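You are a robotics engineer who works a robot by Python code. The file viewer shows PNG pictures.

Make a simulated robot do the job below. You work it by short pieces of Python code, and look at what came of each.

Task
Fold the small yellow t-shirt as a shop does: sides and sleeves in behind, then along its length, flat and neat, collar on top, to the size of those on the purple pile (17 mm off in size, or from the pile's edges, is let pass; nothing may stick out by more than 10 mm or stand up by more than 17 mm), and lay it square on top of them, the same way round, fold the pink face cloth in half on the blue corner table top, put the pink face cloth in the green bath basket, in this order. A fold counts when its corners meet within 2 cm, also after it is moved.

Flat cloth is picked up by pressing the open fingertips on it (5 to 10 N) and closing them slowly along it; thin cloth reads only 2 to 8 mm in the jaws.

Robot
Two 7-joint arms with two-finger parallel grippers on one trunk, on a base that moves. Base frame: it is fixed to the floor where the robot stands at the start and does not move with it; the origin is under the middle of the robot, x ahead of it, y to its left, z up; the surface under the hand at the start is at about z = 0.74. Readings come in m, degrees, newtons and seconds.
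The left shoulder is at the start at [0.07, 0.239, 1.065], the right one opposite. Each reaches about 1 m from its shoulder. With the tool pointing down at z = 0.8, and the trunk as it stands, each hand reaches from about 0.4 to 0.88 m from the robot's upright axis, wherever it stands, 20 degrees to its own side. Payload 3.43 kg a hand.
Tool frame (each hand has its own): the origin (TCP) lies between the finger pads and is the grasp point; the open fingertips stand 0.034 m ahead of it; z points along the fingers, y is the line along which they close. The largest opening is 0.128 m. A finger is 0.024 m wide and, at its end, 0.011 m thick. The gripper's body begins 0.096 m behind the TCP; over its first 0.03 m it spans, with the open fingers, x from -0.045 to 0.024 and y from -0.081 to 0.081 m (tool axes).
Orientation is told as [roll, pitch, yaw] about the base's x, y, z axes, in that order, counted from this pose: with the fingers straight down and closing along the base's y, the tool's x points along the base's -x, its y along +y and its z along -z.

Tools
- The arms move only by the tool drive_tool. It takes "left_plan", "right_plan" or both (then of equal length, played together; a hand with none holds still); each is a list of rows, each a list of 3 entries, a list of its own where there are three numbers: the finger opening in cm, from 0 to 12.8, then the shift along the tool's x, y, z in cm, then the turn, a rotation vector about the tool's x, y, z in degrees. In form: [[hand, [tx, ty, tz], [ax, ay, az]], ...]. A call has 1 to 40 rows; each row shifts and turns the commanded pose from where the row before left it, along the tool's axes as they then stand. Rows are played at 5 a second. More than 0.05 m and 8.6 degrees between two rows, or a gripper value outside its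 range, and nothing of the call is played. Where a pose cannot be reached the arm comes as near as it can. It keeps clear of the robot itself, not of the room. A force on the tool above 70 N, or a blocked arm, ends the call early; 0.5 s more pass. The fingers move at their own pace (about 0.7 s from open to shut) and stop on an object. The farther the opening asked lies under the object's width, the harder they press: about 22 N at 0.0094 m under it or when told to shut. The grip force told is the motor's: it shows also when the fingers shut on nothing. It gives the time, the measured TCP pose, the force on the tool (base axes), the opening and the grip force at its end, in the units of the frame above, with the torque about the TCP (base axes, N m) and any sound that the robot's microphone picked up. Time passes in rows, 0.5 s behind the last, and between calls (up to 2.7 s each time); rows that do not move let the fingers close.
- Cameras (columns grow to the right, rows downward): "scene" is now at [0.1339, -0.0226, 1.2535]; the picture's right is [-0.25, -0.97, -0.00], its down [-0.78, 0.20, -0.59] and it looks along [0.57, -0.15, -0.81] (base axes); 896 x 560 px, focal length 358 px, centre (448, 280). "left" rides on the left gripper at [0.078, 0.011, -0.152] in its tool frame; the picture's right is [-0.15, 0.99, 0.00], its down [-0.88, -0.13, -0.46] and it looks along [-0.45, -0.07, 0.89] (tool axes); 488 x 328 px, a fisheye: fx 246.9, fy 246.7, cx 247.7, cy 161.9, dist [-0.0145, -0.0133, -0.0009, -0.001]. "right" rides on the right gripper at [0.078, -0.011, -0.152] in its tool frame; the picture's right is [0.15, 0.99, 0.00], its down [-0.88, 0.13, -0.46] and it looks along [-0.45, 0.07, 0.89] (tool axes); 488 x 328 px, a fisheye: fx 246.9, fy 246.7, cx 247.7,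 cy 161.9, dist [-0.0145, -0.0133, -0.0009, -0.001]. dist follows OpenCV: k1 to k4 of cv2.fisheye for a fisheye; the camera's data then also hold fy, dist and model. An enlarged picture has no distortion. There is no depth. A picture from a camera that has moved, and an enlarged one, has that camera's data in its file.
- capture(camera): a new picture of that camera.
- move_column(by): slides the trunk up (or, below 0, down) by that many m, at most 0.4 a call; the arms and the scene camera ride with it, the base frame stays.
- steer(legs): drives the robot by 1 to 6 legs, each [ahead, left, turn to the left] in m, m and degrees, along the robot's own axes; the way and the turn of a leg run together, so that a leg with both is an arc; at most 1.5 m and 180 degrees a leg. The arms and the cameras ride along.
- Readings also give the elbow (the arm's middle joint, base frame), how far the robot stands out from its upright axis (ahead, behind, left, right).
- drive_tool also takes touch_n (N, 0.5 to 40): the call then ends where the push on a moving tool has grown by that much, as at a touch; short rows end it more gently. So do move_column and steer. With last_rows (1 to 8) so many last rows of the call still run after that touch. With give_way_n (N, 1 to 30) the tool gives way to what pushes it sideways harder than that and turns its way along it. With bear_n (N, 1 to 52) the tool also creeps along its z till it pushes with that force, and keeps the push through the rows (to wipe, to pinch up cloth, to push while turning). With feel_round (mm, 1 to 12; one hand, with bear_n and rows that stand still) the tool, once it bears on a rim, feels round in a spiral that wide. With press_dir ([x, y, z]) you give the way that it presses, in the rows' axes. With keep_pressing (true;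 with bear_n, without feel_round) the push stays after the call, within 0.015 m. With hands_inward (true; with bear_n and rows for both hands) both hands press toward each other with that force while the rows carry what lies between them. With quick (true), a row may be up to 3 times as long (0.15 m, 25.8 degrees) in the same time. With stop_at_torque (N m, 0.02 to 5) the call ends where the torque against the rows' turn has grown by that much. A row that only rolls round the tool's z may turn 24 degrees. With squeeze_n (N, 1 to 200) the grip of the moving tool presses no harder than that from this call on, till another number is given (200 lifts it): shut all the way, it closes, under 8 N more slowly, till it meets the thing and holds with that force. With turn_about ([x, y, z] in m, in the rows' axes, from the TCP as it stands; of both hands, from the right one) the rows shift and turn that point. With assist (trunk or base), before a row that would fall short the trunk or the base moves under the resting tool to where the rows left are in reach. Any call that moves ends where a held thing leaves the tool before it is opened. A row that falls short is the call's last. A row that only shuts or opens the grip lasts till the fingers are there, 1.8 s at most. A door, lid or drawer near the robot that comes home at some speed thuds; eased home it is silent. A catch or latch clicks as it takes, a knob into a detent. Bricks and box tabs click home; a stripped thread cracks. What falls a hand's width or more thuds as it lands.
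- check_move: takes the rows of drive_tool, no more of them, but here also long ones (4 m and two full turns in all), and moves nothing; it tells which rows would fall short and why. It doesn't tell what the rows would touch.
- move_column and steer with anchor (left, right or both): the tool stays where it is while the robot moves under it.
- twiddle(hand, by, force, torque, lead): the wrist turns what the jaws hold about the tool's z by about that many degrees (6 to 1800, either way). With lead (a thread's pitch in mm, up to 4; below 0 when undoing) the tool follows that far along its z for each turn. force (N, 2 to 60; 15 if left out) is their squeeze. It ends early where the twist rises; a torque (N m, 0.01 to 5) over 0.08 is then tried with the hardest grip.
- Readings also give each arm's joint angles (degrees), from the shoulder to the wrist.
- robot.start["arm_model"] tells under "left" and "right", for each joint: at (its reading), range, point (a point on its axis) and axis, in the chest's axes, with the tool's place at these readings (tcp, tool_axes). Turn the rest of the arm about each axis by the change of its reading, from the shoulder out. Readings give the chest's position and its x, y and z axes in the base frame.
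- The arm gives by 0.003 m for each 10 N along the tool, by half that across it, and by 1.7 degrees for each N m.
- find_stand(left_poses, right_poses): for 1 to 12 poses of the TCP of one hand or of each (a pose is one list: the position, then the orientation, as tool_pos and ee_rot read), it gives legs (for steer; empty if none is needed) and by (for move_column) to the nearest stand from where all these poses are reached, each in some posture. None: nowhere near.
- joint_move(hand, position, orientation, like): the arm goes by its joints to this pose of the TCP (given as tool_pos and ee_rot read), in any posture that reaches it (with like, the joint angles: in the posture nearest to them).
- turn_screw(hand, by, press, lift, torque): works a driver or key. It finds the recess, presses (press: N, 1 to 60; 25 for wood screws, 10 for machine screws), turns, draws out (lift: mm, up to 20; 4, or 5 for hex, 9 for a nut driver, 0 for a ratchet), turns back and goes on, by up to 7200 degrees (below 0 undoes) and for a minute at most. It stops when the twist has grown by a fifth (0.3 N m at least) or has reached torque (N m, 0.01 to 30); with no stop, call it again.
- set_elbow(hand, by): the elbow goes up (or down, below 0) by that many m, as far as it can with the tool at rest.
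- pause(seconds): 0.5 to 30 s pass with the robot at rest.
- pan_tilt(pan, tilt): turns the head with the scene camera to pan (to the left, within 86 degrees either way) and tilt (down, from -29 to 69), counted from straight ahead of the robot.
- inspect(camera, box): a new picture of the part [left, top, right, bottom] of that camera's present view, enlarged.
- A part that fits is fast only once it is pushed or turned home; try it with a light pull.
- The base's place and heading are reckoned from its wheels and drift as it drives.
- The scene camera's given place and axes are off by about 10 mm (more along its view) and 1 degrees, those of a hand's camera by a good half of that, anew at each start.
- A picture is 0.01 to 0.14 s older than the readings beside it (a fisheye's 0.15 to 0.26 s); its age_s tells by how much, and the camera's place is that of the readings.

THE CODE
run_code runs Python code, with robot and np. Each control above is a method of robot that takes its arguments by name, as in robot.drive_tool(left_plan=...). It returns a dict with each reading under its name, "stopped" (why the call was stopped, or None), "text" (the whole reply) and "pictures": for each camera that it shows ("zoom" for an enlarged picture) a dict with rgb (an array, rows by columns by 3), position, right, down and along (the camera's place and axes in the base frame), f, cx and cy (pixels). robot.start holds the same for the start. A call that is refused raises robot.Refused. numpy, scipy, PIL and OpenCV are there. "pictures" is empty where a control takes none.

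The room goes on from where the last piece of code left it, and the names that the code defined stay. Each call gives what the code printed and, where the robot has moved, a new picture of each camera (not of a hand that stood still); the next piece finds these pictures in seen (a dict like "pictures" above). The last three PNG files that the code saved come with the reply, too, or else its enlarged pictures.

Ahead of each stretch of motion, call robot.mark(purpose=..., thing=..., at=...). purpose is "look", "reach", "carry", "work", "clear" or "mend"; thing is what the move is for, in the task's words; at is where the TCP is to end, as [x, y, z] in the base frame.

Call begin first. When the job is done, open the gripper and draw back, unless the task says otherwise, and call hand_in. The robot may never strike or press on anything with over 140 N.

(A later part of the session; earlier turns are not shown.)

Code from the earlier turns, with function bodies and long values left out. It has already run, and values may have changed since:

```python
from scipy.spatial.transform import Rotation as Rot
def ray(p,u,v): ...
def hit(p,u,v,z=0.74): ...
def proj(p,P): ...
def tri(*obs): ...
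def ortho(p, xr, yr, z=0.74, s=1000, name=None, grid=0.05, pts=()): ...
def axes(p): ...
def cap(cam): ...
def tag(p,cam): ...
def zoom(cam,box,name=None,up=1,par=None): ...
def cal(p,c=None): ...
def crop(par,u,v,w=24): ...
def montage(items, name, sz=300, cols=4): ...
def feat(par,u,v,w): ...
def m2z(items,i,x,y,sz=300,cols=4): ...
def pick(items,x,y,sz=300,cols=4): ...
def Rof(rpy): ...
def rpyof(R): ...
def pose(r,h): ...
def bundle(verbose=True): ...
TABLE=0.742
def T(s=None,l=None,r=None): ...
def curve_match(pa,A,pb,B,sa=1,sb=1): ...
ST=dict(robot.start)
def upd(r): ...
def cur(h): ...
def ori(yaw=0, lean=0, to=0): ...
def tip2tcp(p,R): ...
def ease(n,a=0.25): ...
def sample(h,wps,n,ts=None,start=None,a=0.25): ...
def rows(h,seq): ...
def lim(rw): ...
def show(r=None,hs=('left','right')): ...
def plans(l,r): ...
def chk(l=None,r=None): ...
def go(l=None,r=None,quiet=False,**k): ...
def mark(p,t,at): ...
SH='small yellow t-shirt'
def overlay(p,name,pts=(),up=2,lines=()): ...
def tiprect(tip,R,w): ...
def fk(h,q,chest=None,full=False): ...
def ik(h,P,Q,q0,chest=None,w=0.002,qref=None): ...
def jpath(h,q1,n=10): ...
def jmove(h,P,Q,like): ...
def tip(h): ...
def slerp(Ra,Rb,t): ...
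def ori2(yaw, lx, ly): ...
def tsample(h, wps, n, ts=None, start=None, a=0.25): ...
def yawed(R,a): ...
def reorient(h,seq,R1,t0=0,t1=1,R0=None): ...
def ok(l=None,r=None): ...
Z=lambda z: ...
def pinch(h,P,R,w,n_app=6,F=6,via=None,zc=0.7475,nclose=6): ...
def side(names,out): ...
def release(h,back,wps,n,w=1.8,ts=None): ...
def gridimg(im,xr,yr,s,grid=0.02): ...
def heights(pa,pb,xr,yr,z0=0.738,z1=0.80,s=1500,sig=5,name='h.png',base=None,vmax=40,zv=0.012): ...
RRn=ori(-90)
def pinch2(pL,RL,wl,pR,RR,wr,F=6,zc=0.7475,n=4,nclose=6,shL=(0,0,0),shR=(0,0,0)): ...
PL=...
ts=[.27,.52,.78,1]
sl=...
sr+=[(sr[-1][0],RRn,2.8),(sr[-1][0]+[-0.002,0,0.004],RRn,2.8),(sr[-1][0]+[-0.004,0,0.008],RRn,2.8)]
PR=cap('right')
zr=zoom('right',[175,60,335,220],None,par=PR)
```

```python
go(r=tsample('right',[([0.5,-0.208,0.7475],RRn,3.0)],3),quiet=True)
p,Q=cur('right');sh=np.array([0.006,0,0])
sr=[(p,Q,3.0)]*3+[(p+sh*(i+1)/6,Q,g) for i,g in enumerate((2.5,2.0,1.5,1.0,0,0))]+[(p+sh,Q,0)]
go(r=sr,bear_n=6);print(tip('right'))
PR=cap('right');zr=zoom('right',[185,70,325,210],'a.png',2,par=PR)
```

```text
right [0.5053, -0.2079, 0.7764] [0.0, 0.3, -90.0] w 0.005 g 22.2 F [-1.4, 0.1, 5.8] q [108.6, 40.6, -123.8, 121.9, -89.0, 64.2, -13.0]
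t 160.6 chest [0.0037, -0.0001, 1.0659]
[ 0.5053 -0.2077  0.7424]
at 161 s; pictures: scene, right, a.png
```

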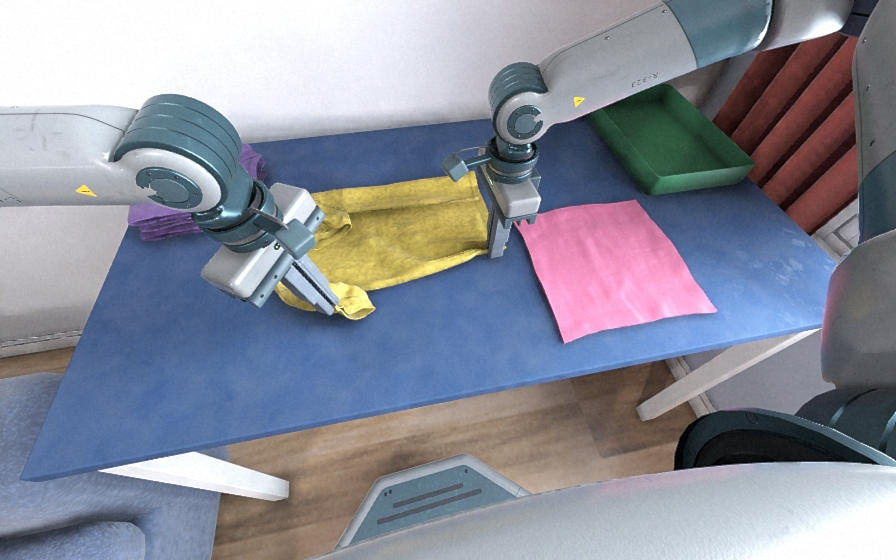

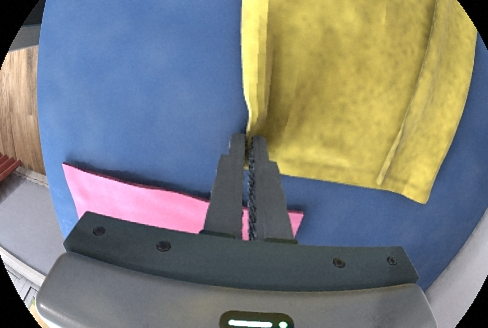

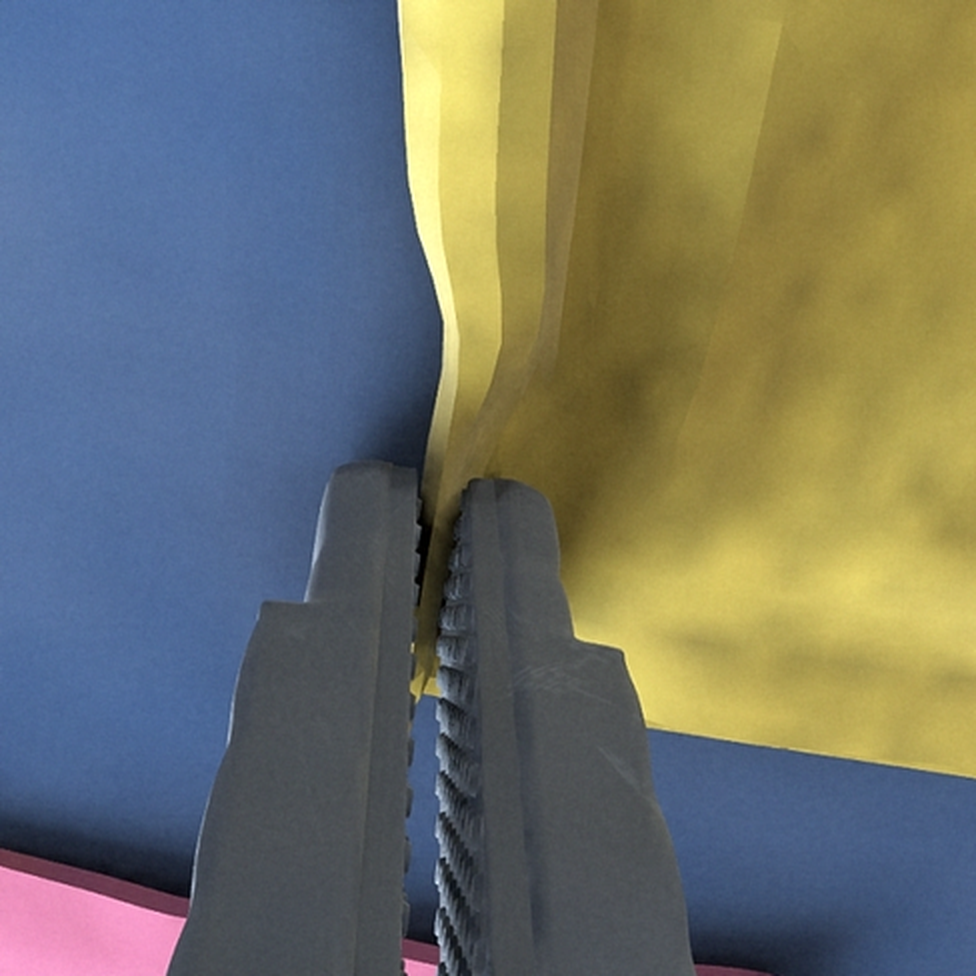

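```python
ln,az=35,172
sl=tsample('left',[([0.482,0.076,0.843],ori(70,24,-85),0),([0.548,0.077,0.860],ori(92,30,-95),0),([0.622,0.076,0.832],ori(118,32,-112),0),([0.666,0.074,0.787],ori(135,32,-130),0)],18,ts=ts)
sr=tsample('right',[([0.518,-0.21,0.770],ori(-90,ln*.15,az),0),([0.541,-0.212,0.780],ori(-90,ln*.5,az),0),([0.563,-0.212,0.774],ori(-90,ln*.85,az),0),([0.574,-0.212,0.761],ori(-90,ln,az),0)],18,ts=ts)
if ok(sl,sr):
    mark('work',SH,sl[-1][0])
    go(l=sl,r=sr)
    PL=cap('left');PR=cap('right');PS=cap('scene')
    zs=zoom('scene',[220,130,540,330],'a.png',1.4,par=PS)
    ortho(cal(zs),(0.48,0.80),(-0.26,0.24),z=TABLE+.008,s=2300,name='b.png',grid=0.02)
```

```text
{'left_plan': (np.float64(2.33), np.float64(7.76)), 'right_plan': (np.float64(0.91), np.float64(3.32))} every row is in reach
left [0.6782, 0.0871, 0.8153] [31.8, 2.8, 135.6] w 0.004 g 3.6 F [-1.8, 0.5, -1.2] q [87.1, 23.0, -92.0, 63.4, -59.2, 86.0, -7.0]
right [0.5938, -0.215, 0.7869] [-34.6, 4.7, -91.7] w 0.0047 g 22.3 F [0.0, 2.0, -1.3] q [96.5, 28.4, -116.6, 72.7, -51.5, 93.4, -53.0]
t 165.0 chest [0.0055, -0.0003, 1.0655]
at 165 s; pictures: scene, right, left, a.png, b.png
```

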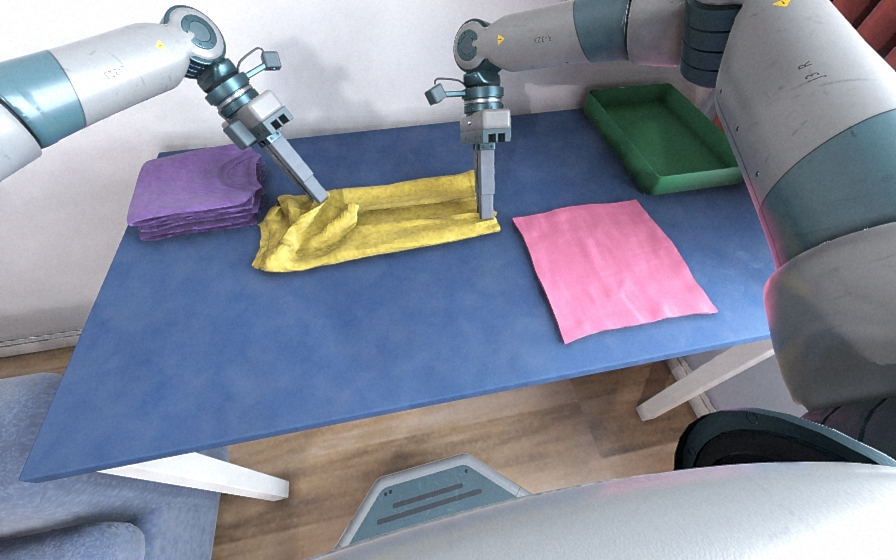

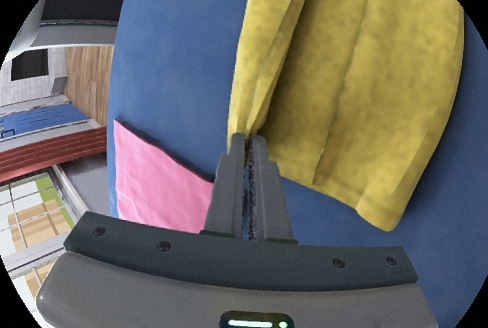

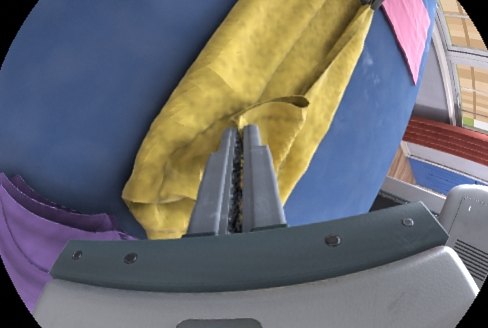

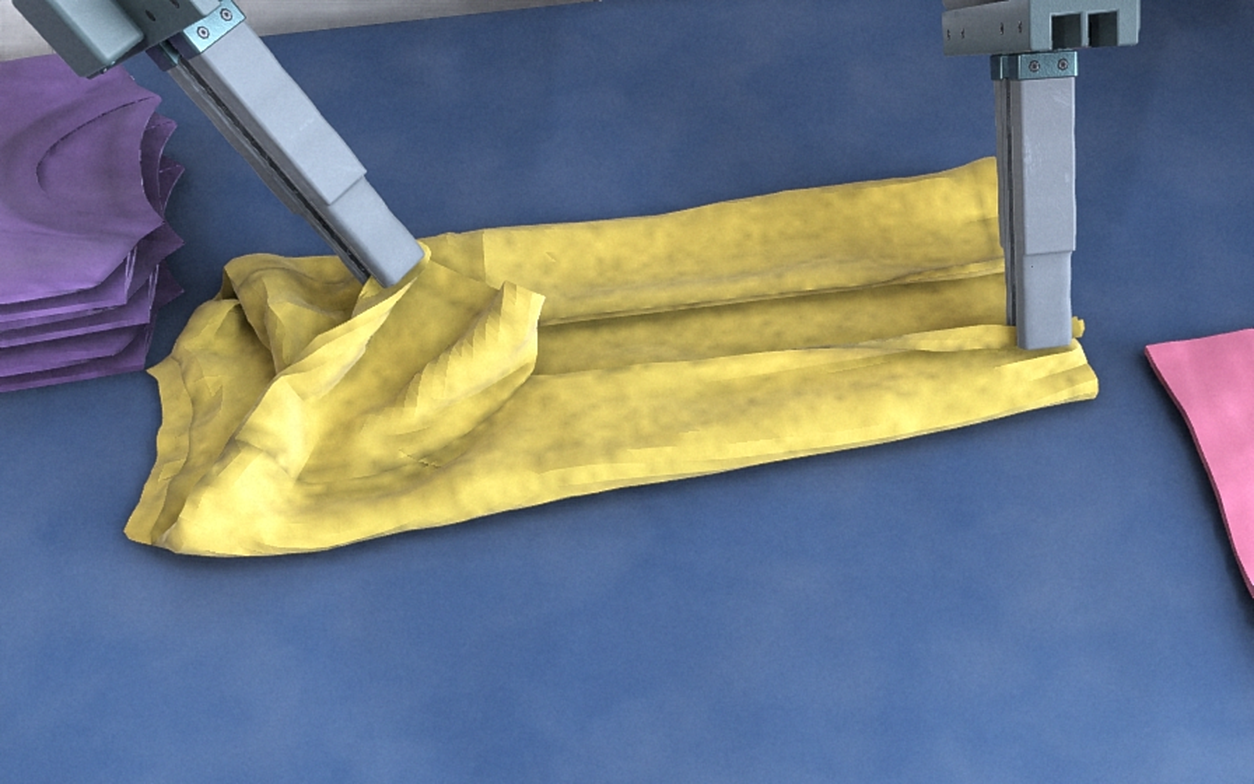

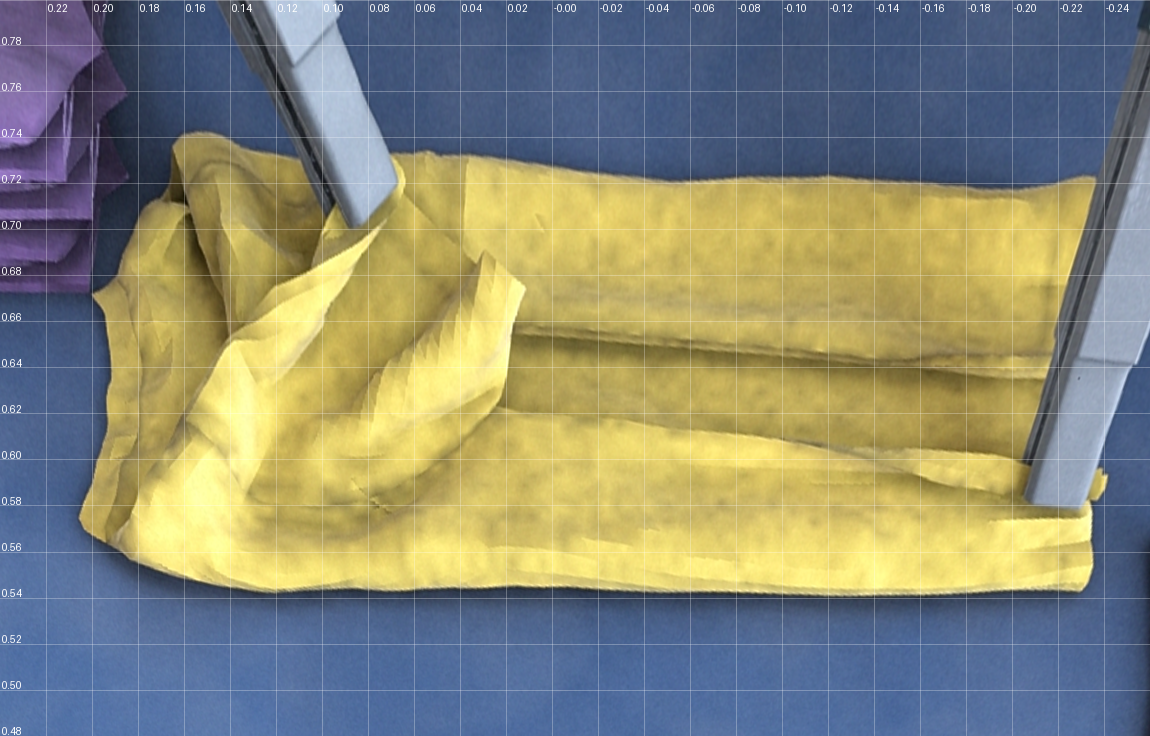

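```python
tl=tip('left');RL=cur('left')[1]
s0=tsample('left',[(tl+[0.001,0.002,-0.012],RL,0)],3)
t1=tl+[0.001,0.002,-0.012]
sl=s0+[(s0[-1][0],RL,1.8),(s0[-1][0]+[0.001,.001,.001],RL,1.8)]
sl+=tsample('left',[(t1+[0.018,0.02,0.016],RL,1.8),([0.68,0.13,0.85],ori(115,15,-130),2.2),([0.655,0.17,0.90],ori(95),2.6)],11,ts=[.25,.62,1],start=sl[-1])
sr=[(cur('right')[0],cur('right')[1],0)]*3+release('right',[0.024,0,0.014],[([0.61,-0.225,0.81],ori(-90,18,172),2.2),([0.62,-0.235,0.85],ori(-90),2.6)],11,ts=[.25,.62,1])
if ok(sl,sr):
    mark('clear',SH,sl[-1][0])
    go(l=sl,r=sr)
    PL=cap('left');PR=cap('right');PS=cap('scene')
    zs=zoom('scene',[220,130,540,330],'a.png',1.4,par=PS)
    uv=proj(cal(PL),[0.635,0.10,0.755]);zl2=zoom('left',[uv[0]-85,max(uv[1]-85,0),uv[0]+85,max(uv[1]-85,0)+170],'b.png',2,par=PL)
    zs2=zoom('scene',[240,175,400,285],None,1.3,par=PS)
    H,cf=heights(cal(zs2),cal(zl2),(0.53,0.75),(-0.01,0.22),vmax=50,z1=0.805)
```

```text
{'left_plan': (np.float64(2.36), np.float64(7.79)), 'right_plan': (np.float64(1.42), np.float64(5.26))} every row is in reach
left [0.6558, 0.1704, 0.9339] [0.4, 0.1, 95.2] w 0.024 g 0.0 F [0.1, -0.9, -0.3] q [104.2, 31.5, -95.9, 88.7, -77.7, 91.8, -27.9]
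right [0.6203, -0.2347, 0.8837] [-0.1, -0.3, -90.1] w 0.0248 g 0.0 F [0.8, 0.3, -0.6] q [115.4, 37.8, -119.3, 99.5, -72.2, 74.7, -35.8]
t 168.9 chest [0.005, -0.0004, 1.064]
at 169 s; pictures: scene, right, left, a.png, b.png, h.png
```

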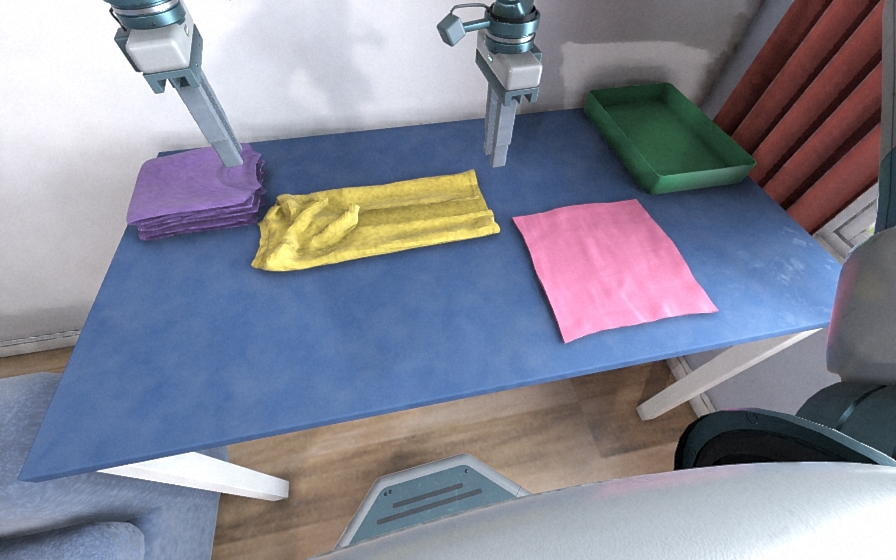

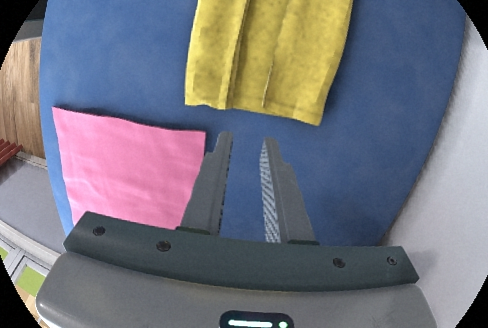

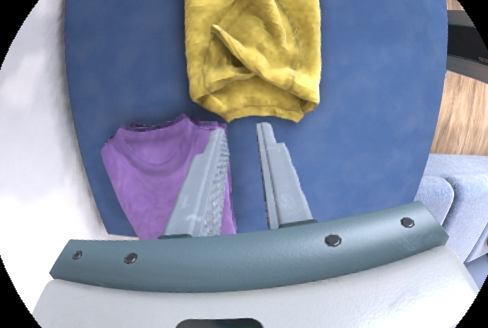

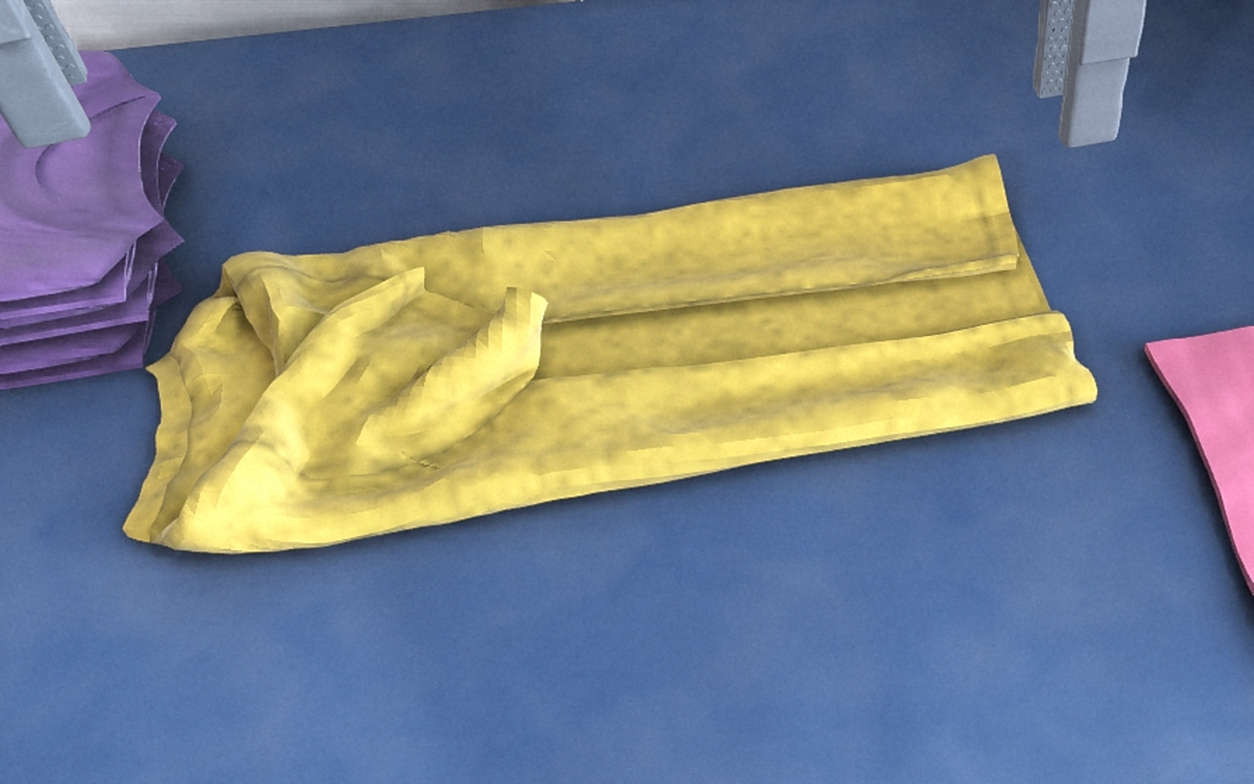

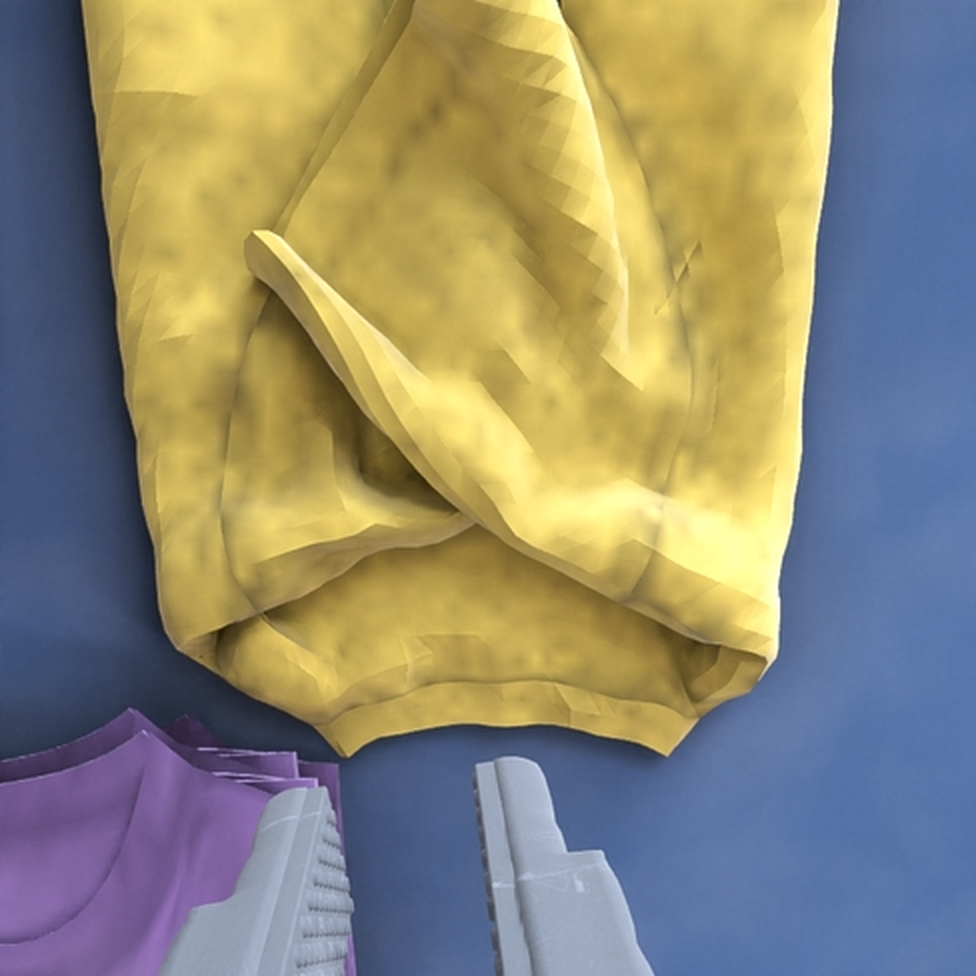

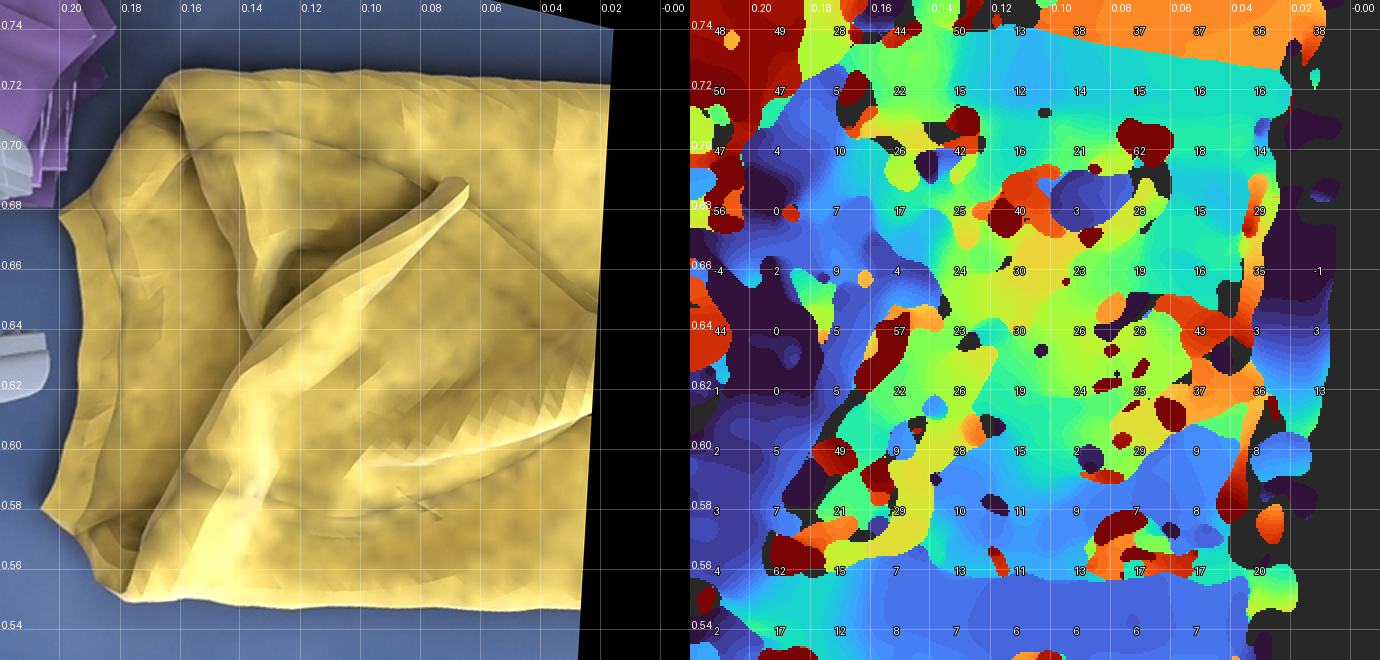

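```python
zr=zoom('right',[165,0,365,160],'a.png',2,par=PR)
zs3=zoom('scene',[400,155,520,255],None,1.3,par=PS)
H,cf=heights(cal(zs3),cal(zr),(0.52,0.75),(-0.26,-0.10),vmax=30,z1=0.78,zv=0.006)
def PZ(t,R): return [float(x) for x in list(tip2tcp(t,R))+list(rpyof(R))]
# left near (camera toward robot), right far (camera away)
Lp=[PZ([0.56,-0.22,0.745],ori(0,5,0)),PZ([0.56,0.0,0.92],ori(0,5,0)),PZ([0.56,0.15,0.785],ori2(0,5,-35)),PZ([0.775,0.385,0.82],ori2(0,0,-35))]
Rp=[PZ([0.705,-0.22,0.745],ori(-180)),PZ([0.705,0.0,0.92],ori(-180)),PZ([0.705,0.15,0.785],ori2(-180,0,-10))]
print(robot.find_stand(left_poses=Lp,right_poses=Rp)['text'])
Lp=[PZ([0.705,-0.22,0.745],ori(180)),PZ([0.705,0.0,0.92],ori(180)),PZ([0.705,0.15,0.785],ori2(180,0,-35)),PZ([0.775,0.385,0.82],ori2(180,0,-35))]
Rp=[PZ([0.56,-0.22,0.745],ori(0,5,0)),PZ([0.56,0.0,0.92],ori(0,5,0)),PZ([0.56,0.15,0.785],ori2(0,5,-20))]
print(robot.find_stand(left_poses=Lp,right_poses=Rp)['text'])
```

```text
legs: [[0.15, 0.075, 0.0]]
by: -0.1
legs: [[0.225, 0.075, 0.0], [0.0, 0.0, -15.0]]
by: 0.0
at 169 s; pictures: scene, a.png, h.png
```

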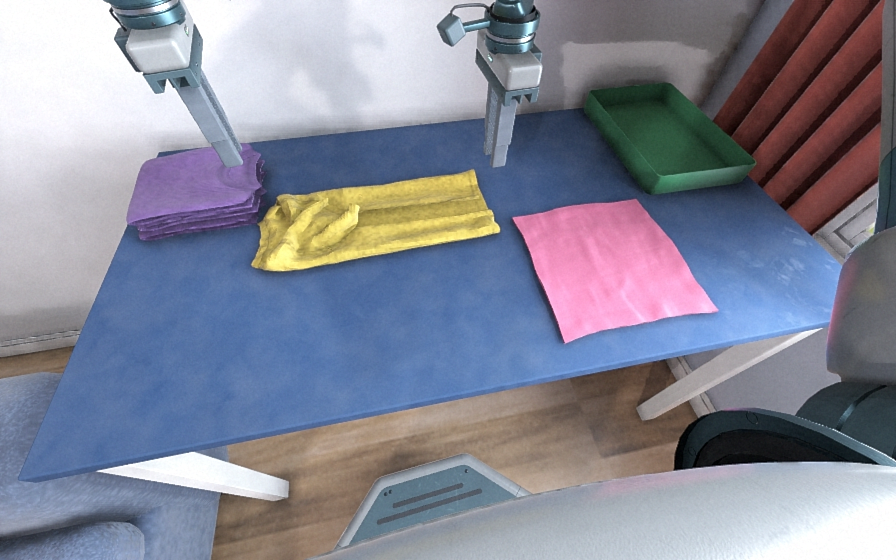

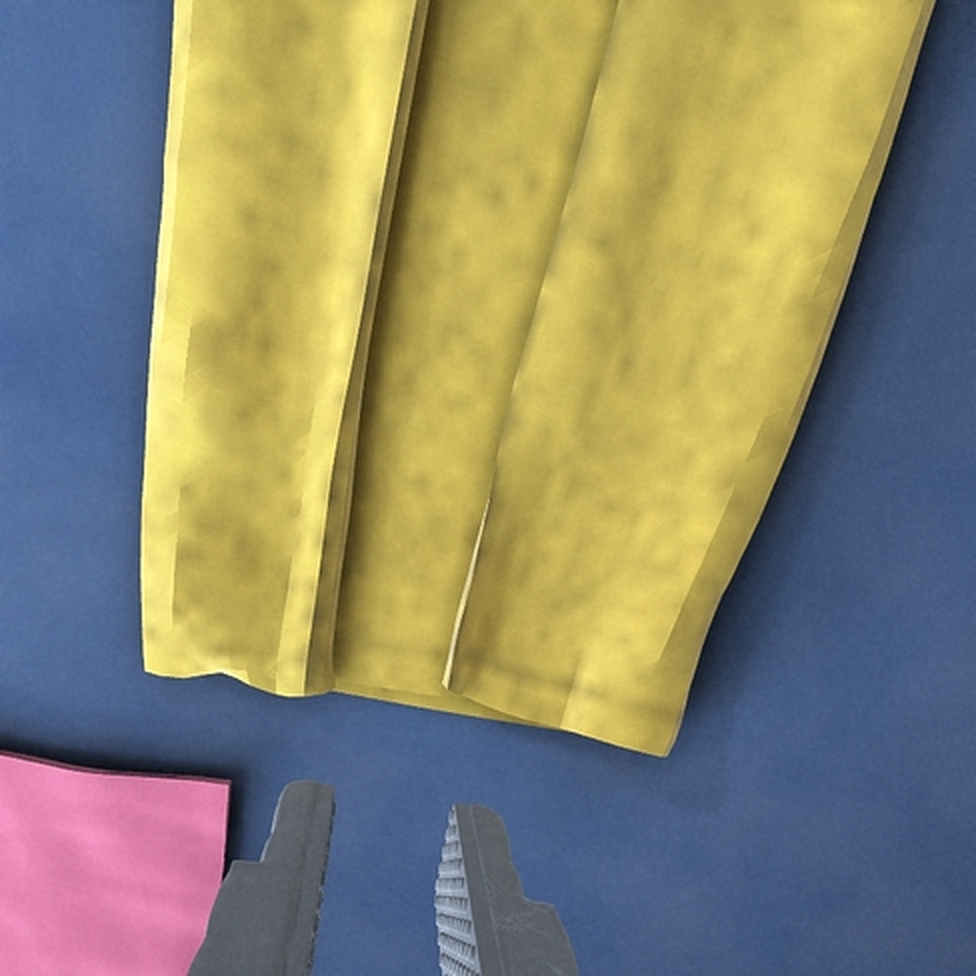

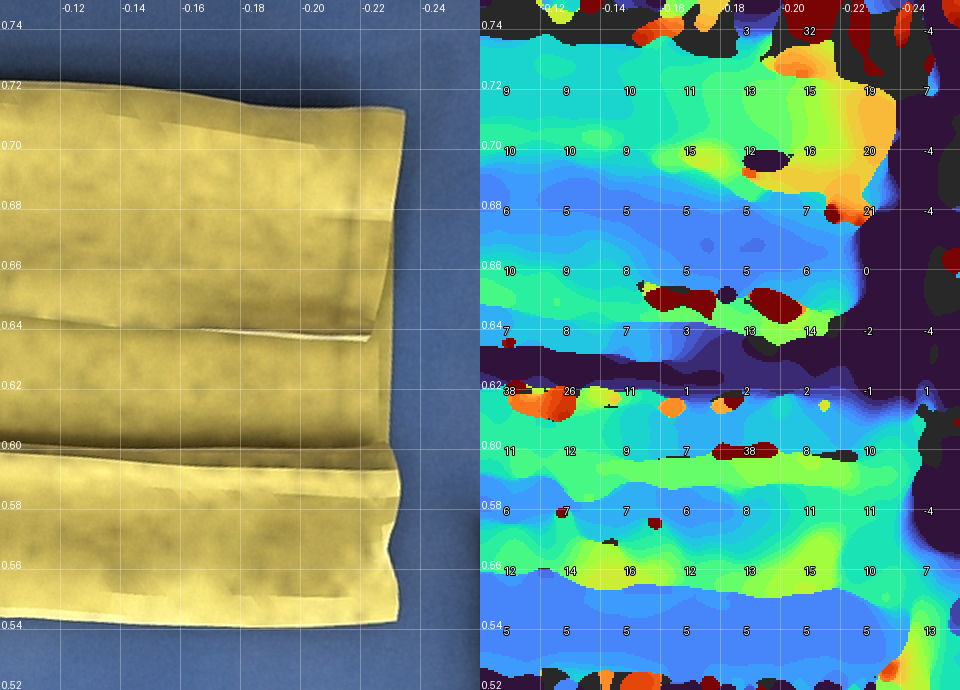

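```python
p=cap('scene')
from PIL import Image
Image.fromarray(p['rgb']).save('a.png')
```

```text
at 169 s; pictures: a.png
```

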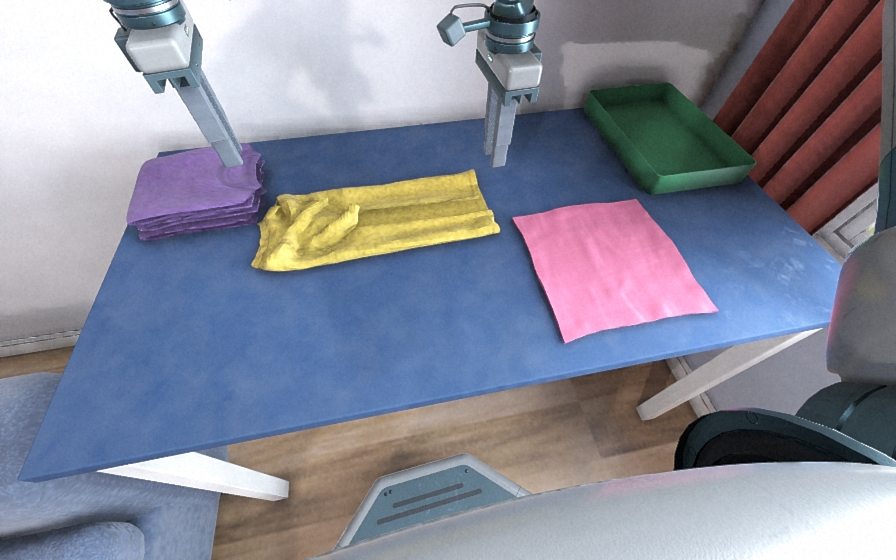

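```python
zs=zoom('scene',[100,110,520,300],'a.png',up=1.5)
pl=cap('left');pr=cap('right')
Image.fromarray(pl['rgb']).resize((976,656),Image.LANCZOS).save('b.png')
Image.fromarray(pr['rgb']).resize((976,656),Image.LANCZOS).save('c.png')
print(robot.start['arm_model']['left'].keys() if hasattr(robot.start['arm_model']['left'],'keys') else '')
for k,v in ST.items():
    if k not in ('text','pictures','arm_model'): print(k,v)
```

```text
dict_keys(['at', 'range', 'point', 'axis', 'slides', 'tcp', 'tool_axes'])
stopped None
time 168.9
left_tool_pos [0.6558, 0.1704, 0.9339]
left_ee_rot [0.4, 0.1, 95.2]
left_contact_force [0.1, -0.9, -0.3]
left_ft_torque [0.15, 0.0, 0.0]
left_gripper_width 0.024
left_grasp_force 0.0
left_joint angles [104.2, 31.5, -95.9, 88.7, -77.7, 91.8, -27.9]
left_elbow [0.441, 0.435, 1.155]
right_tool_pos [0.6203, -0.2347, 0.8837]
right_ee_rot [-0.1, -0.3, -90.1]
right_contact_force [0.8, 0.3, -0.6]
right_ft_torque [-0.07, 0.13, -0.02]
right_gripper_width 0.0248
right_grasp_force 0.0
right_joint angles [115.4, 37.8, -119.3, 99.5, -72.2, 74.7, -35.8]
right_elbow [0.398, -0.48, 1.203]
trunk travel left (down, up) [-0.545, 0.395]
robot x, y, heading [-0.0016, -0.0014, 0.2]
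stands out [0.72, 0.3, 0.51, 0.56]
chest position [0.005, -0.0004, 1.064]
chest axes [[1.0, 0.0, -0.0047], [0.0, 1.0, 0.0004], [0.0047, -0.0004, 1.0]]
head pan, tilt [-14.6, 53.8]
left joints allow a turn about the tool's z of [140.0, -220.0]
left_mean force [-0.2, -0.04, 5.39]
right_mean force [0.31, 0.52, 5.43]
right joints allow a turn about the tool's z of [220.0, -140.0]
at 169 s; pictures: a.png, b.png, c.png
```

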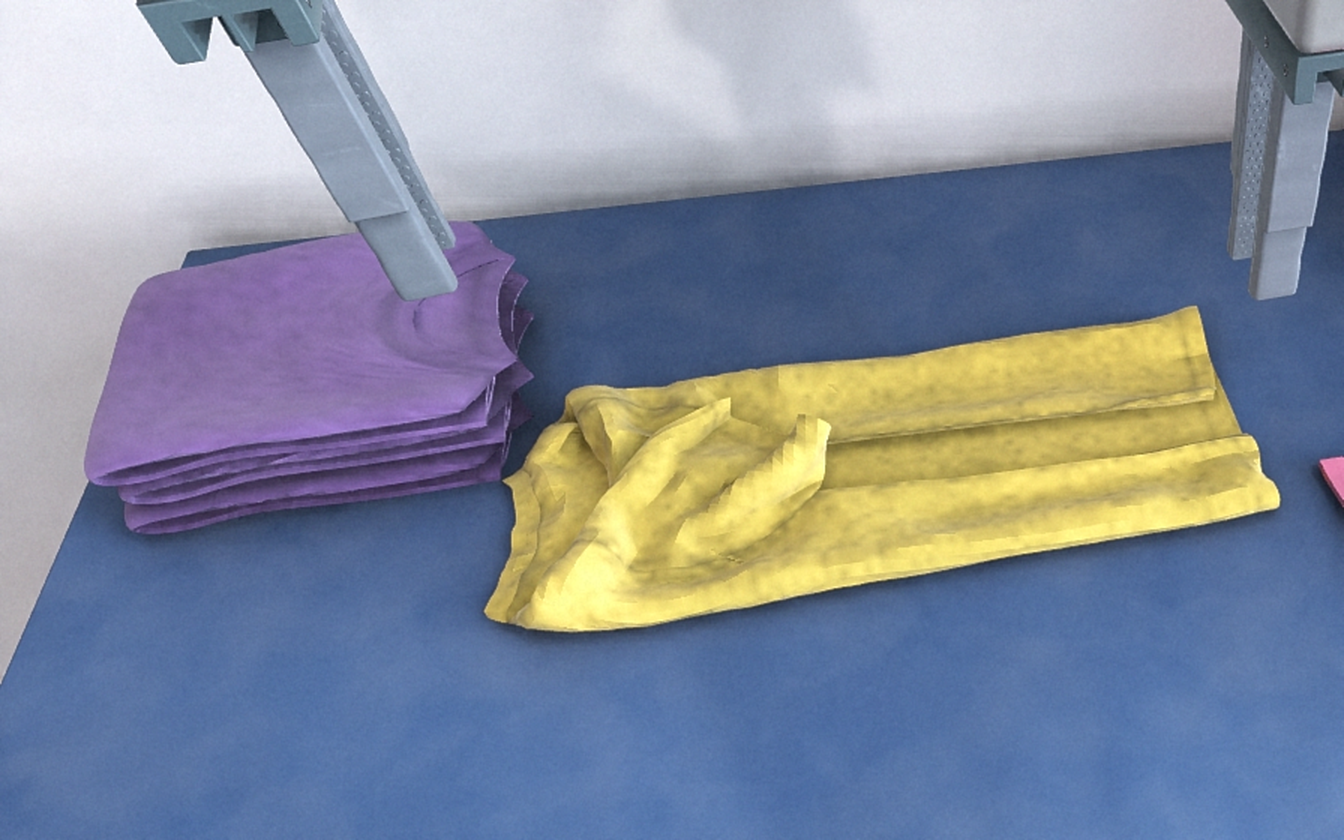

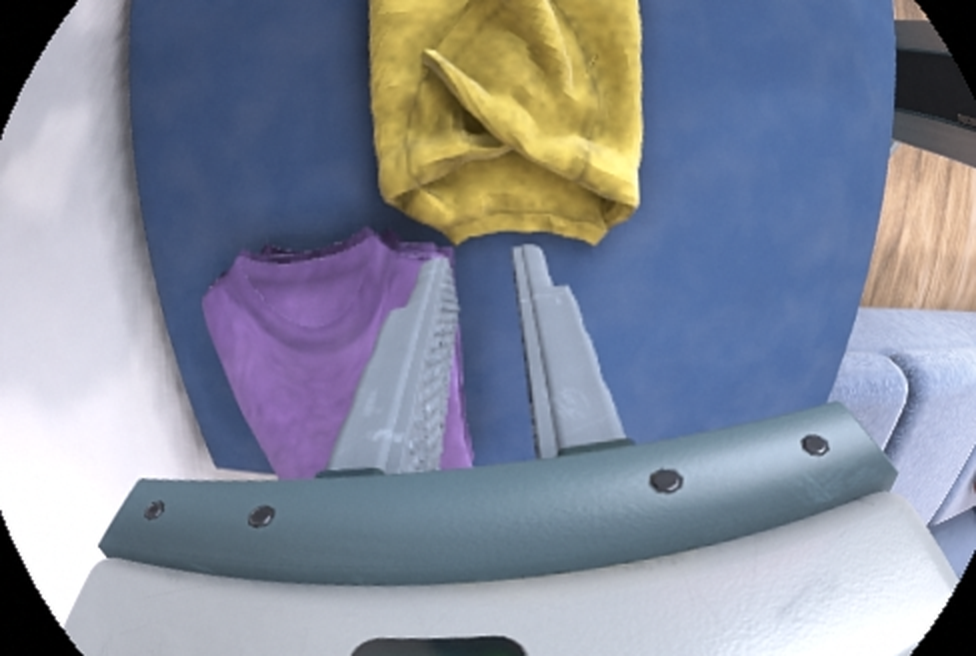

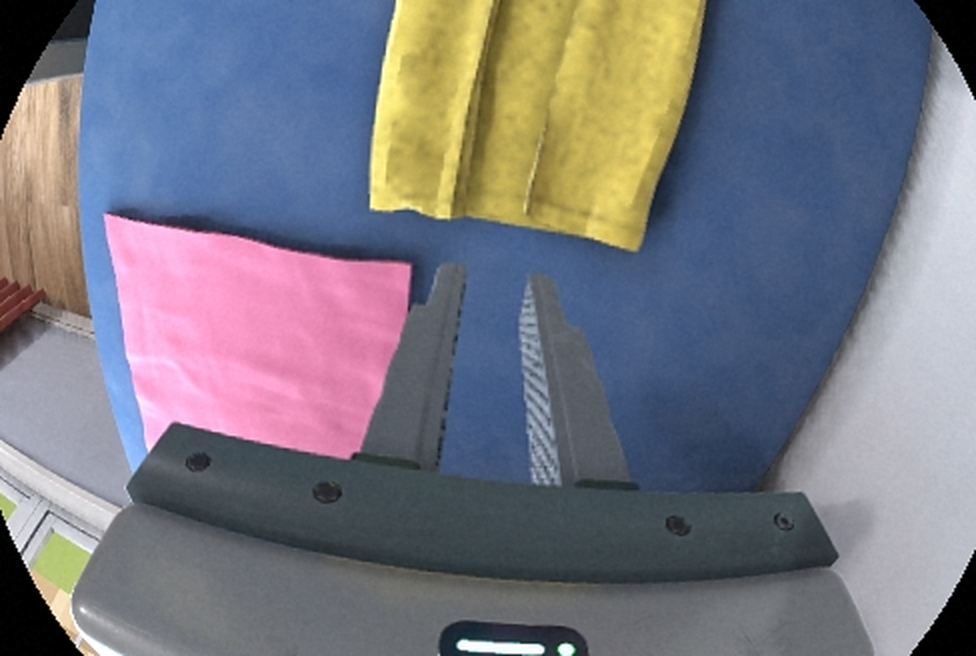

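```python
zs=zoom('scene',[230,170,400,290],'a.png',up=1.3)
zl=zoom('left',[170,0,340,130],'b.png',up=2)
H,cf=heights(cal(zs),cal(pl),(0.53,0.74),(-0.03,0.22),name='c.png')
```

```text
at 169 s; pictures: a.png, b.png, c.png
```

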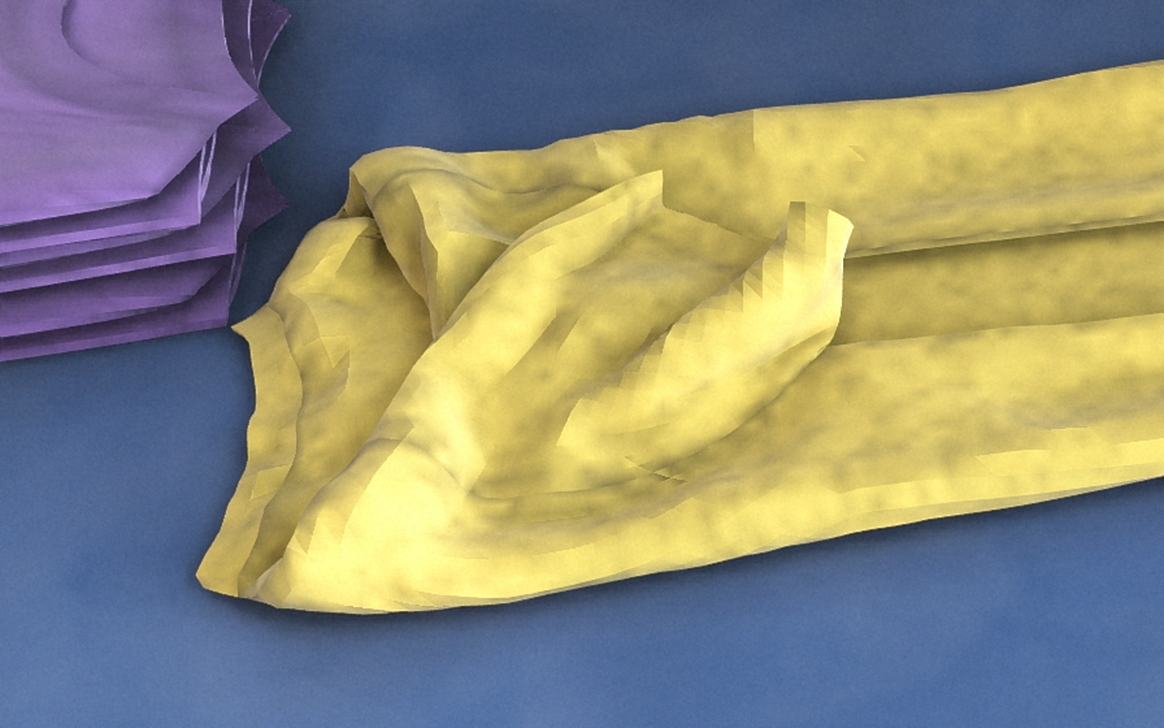

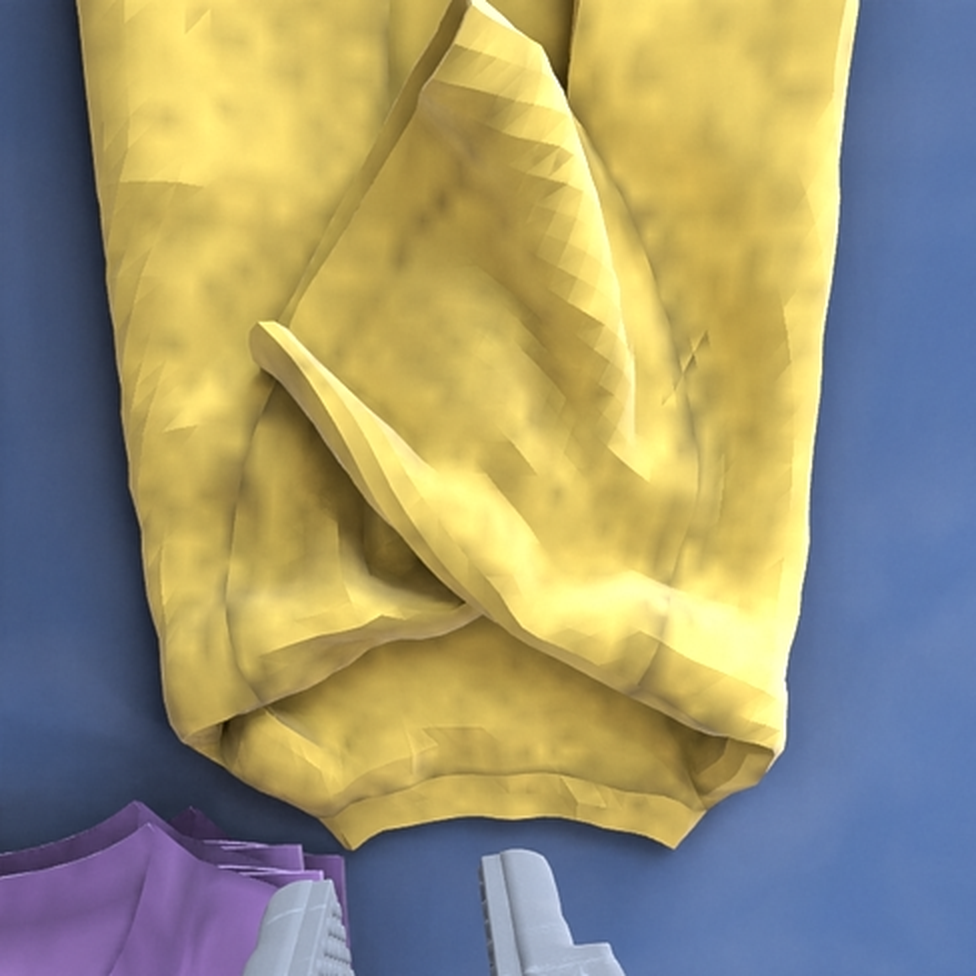

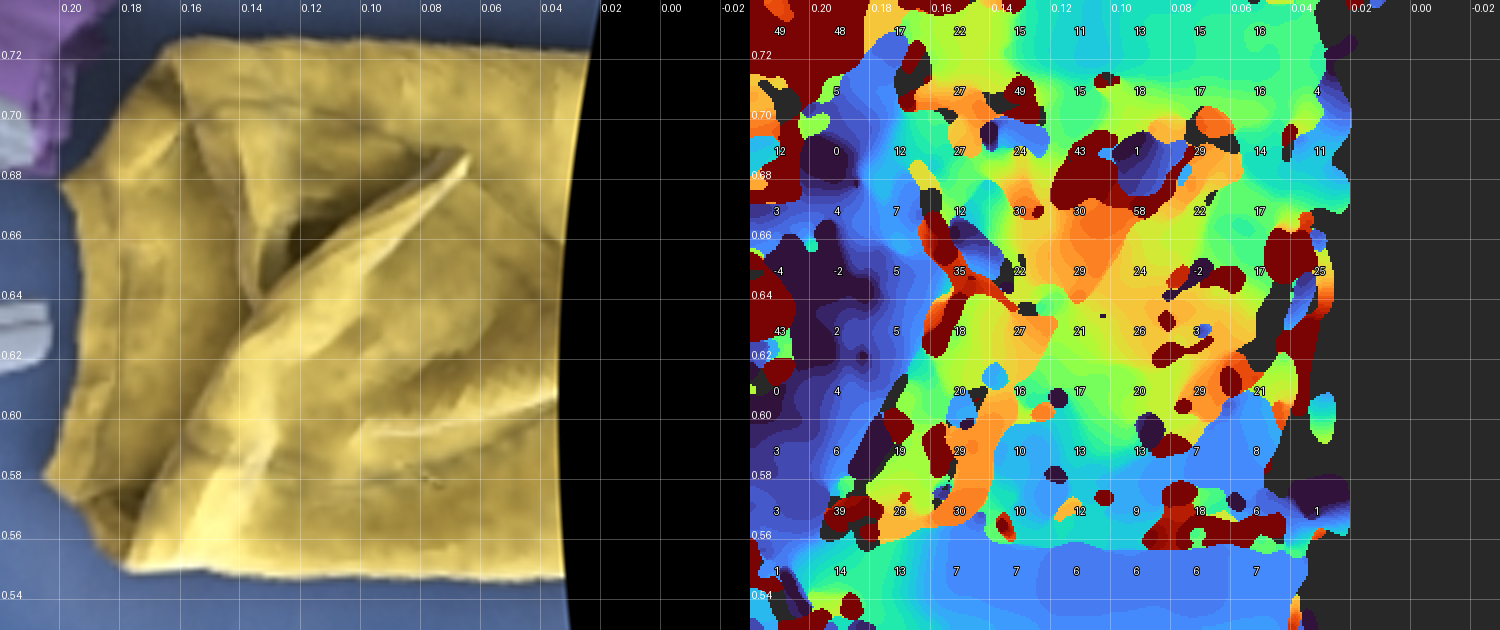

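```python
def tostand(S,d):
    Rz=Rot.from_euler('z',-d[2],degrees=True).as_matrix()
    return [(Rz@(p-np.array([d[0],d[1],0])),Rz@R,g) for p,R,g in S]
def W(t,R,g=0): return (tip2tcp(np.array(t,float),R),R,g)
def hemkeys(x0,x1,yaw,spl,ymid):
    return [W([x0,-0.222,0.85],ori2(ymid,spl,0)),W([x0,-0.222,0.80],ori2(yaw,spl,0)),W([x0,-0.222,0.742],ori2(yaw,spl,0)),
            W([x0,-0.15,0.84],ori2(yaw,spl,0)),W([x0,-0.03,0.89],ori2(yaw,spl,-10)),W([x1,0.09,0.85],ori2(yaw,spl,-25)),W([x1,0.155,0.78],ori2(yaw,spl,-33)),W([x1,0.19,0.835],ori2(yaw,spl,-33))]
def test(d,mode):
    if mode=='A':
        l=hemkeys(0.568,0.574,0,4,45);r=hemkeys(0.685,0.692,-180,-4,-135)
    else:
        l=hemkeys(0.685,0.692,180,-4,135);r=hemkeys(0.568,0.574,0,4,-45)
    # first rows: right goes to its place first
    l=tostand(l,d);r=tostand(r,d)
    pl_,Rl=cur('left');l=[(pl_,Rl,0),(pl_,Rl,0),(l[1][0]+[0,0.2,0.05],l[1][1],0)]+l[1:];r=[r[0],r[1],r[1]]+r[1:]
    o=robot.check_move(**plans(l,r));print(mode,d,o['text'],'\n')
for d in [(0,0,0),(0.10,0,0),(0.10,0.05,0),(0.10,0.0,10)]:
    for m in 'AB': test(d,m)
```

```text
A (0, 0, 0) right hand would fall short: row 8, 9, 10 (row 8: joint 2 at its end (1 is at the shoulder); short by 0.02 m and 2.0 degrees; no clear posture reaches the last pose from here; it does with the base 0.141 m ahead and 0.141 to the left and the trunk moved by 0.15; with assist the robot looks for a place from which the rows are in reach) 

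B (0, 0, 0) left hand would fall short: row 4, 5, 6 (row 4: joint 2 at its end (1 is at the shoulder); short by 0.032 m and 0.0 degrees; another posture of the arm reaches the last pose; with assist the robot looks for a place from which the rows are in reach)
right hand would fall short: row 9, 10 (row 9: joint 2, 6 at its end (1 is at the shoulder); short by 0.019 m and 2.0 degrees; no clear posture reaches the last pose from here; it does with the base 0.071 m ahead and 0.071 to the left; it does with the tool turned by [15.0, 1.0, 1.0] degrees about the base axes; with assist the robot looks for a place from which the rows are in reach) 

A (0.1, 0, 0) right hand would fall short: row 9, 10 (row 9: joint 2, 6 at its end (1 is at the shoulder); short by 0.042 m and 4.0 degrees; no clear posture reaches the last pose from here; it does with the base 0.071 m ahead and 0.071 to the left; it does with the tool turned by [21.0, -19.0, 10.0] degrees about the base axes; with assist the robot looks for a place from which the rows are in reach) 

B (0.1, 0, 0) right hand would fall short: row 9, 10 (row 9: joint 2, 6 at its end (1 is at the shoulder); short by 0.005 m and 0.0 degrees; no clear posture reaches the last pose from here; it does with the base 0.071 m ahead and 0.071 to the left; it does with the tool turned by [11.0, 9.0, -5.0] degrees about the base axes; with assist the robot looks for a place from which the rows are in reach) 

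A (0.1, 0.05, 0) right hand would fall short: row 10 (row 10: joint 2, 6 at its end (1 is at the shoulder); short by 0.051 m and 0.0 degrees; no clear posture reaches the last pose from here; it does with the base 0.1 m ahead and 0.0 to the left; it does with the tool turned by [0.0, -13.0, 8.0] degrees about the base axes; with assist the robot looks for a place from which the rows are in reach) 

B (0.1, 0.05, 0) left hand would fall short: row 4, 5 (row 4: joint 2 at its end (1 is at the shoulder); short by 0.007 m and 0.0 degrees; another posture of the arm reaches the last pose; with assist the robot looks for a place from which the rows are in reach) 

A (0.1, 0.0, 10) every row is in reach 

B (0.1, 0.0, 10) left hand would fall short: row 4, 5, 6 (row 4: joint 2 at its end (1 is at the shoulder); short by 0.04 m and 0.0 degrees; another posture of the arm reaches the last pose; with assist the robot looks for a place from which the rows are in reach)
at 169 s; pictures: scene
```

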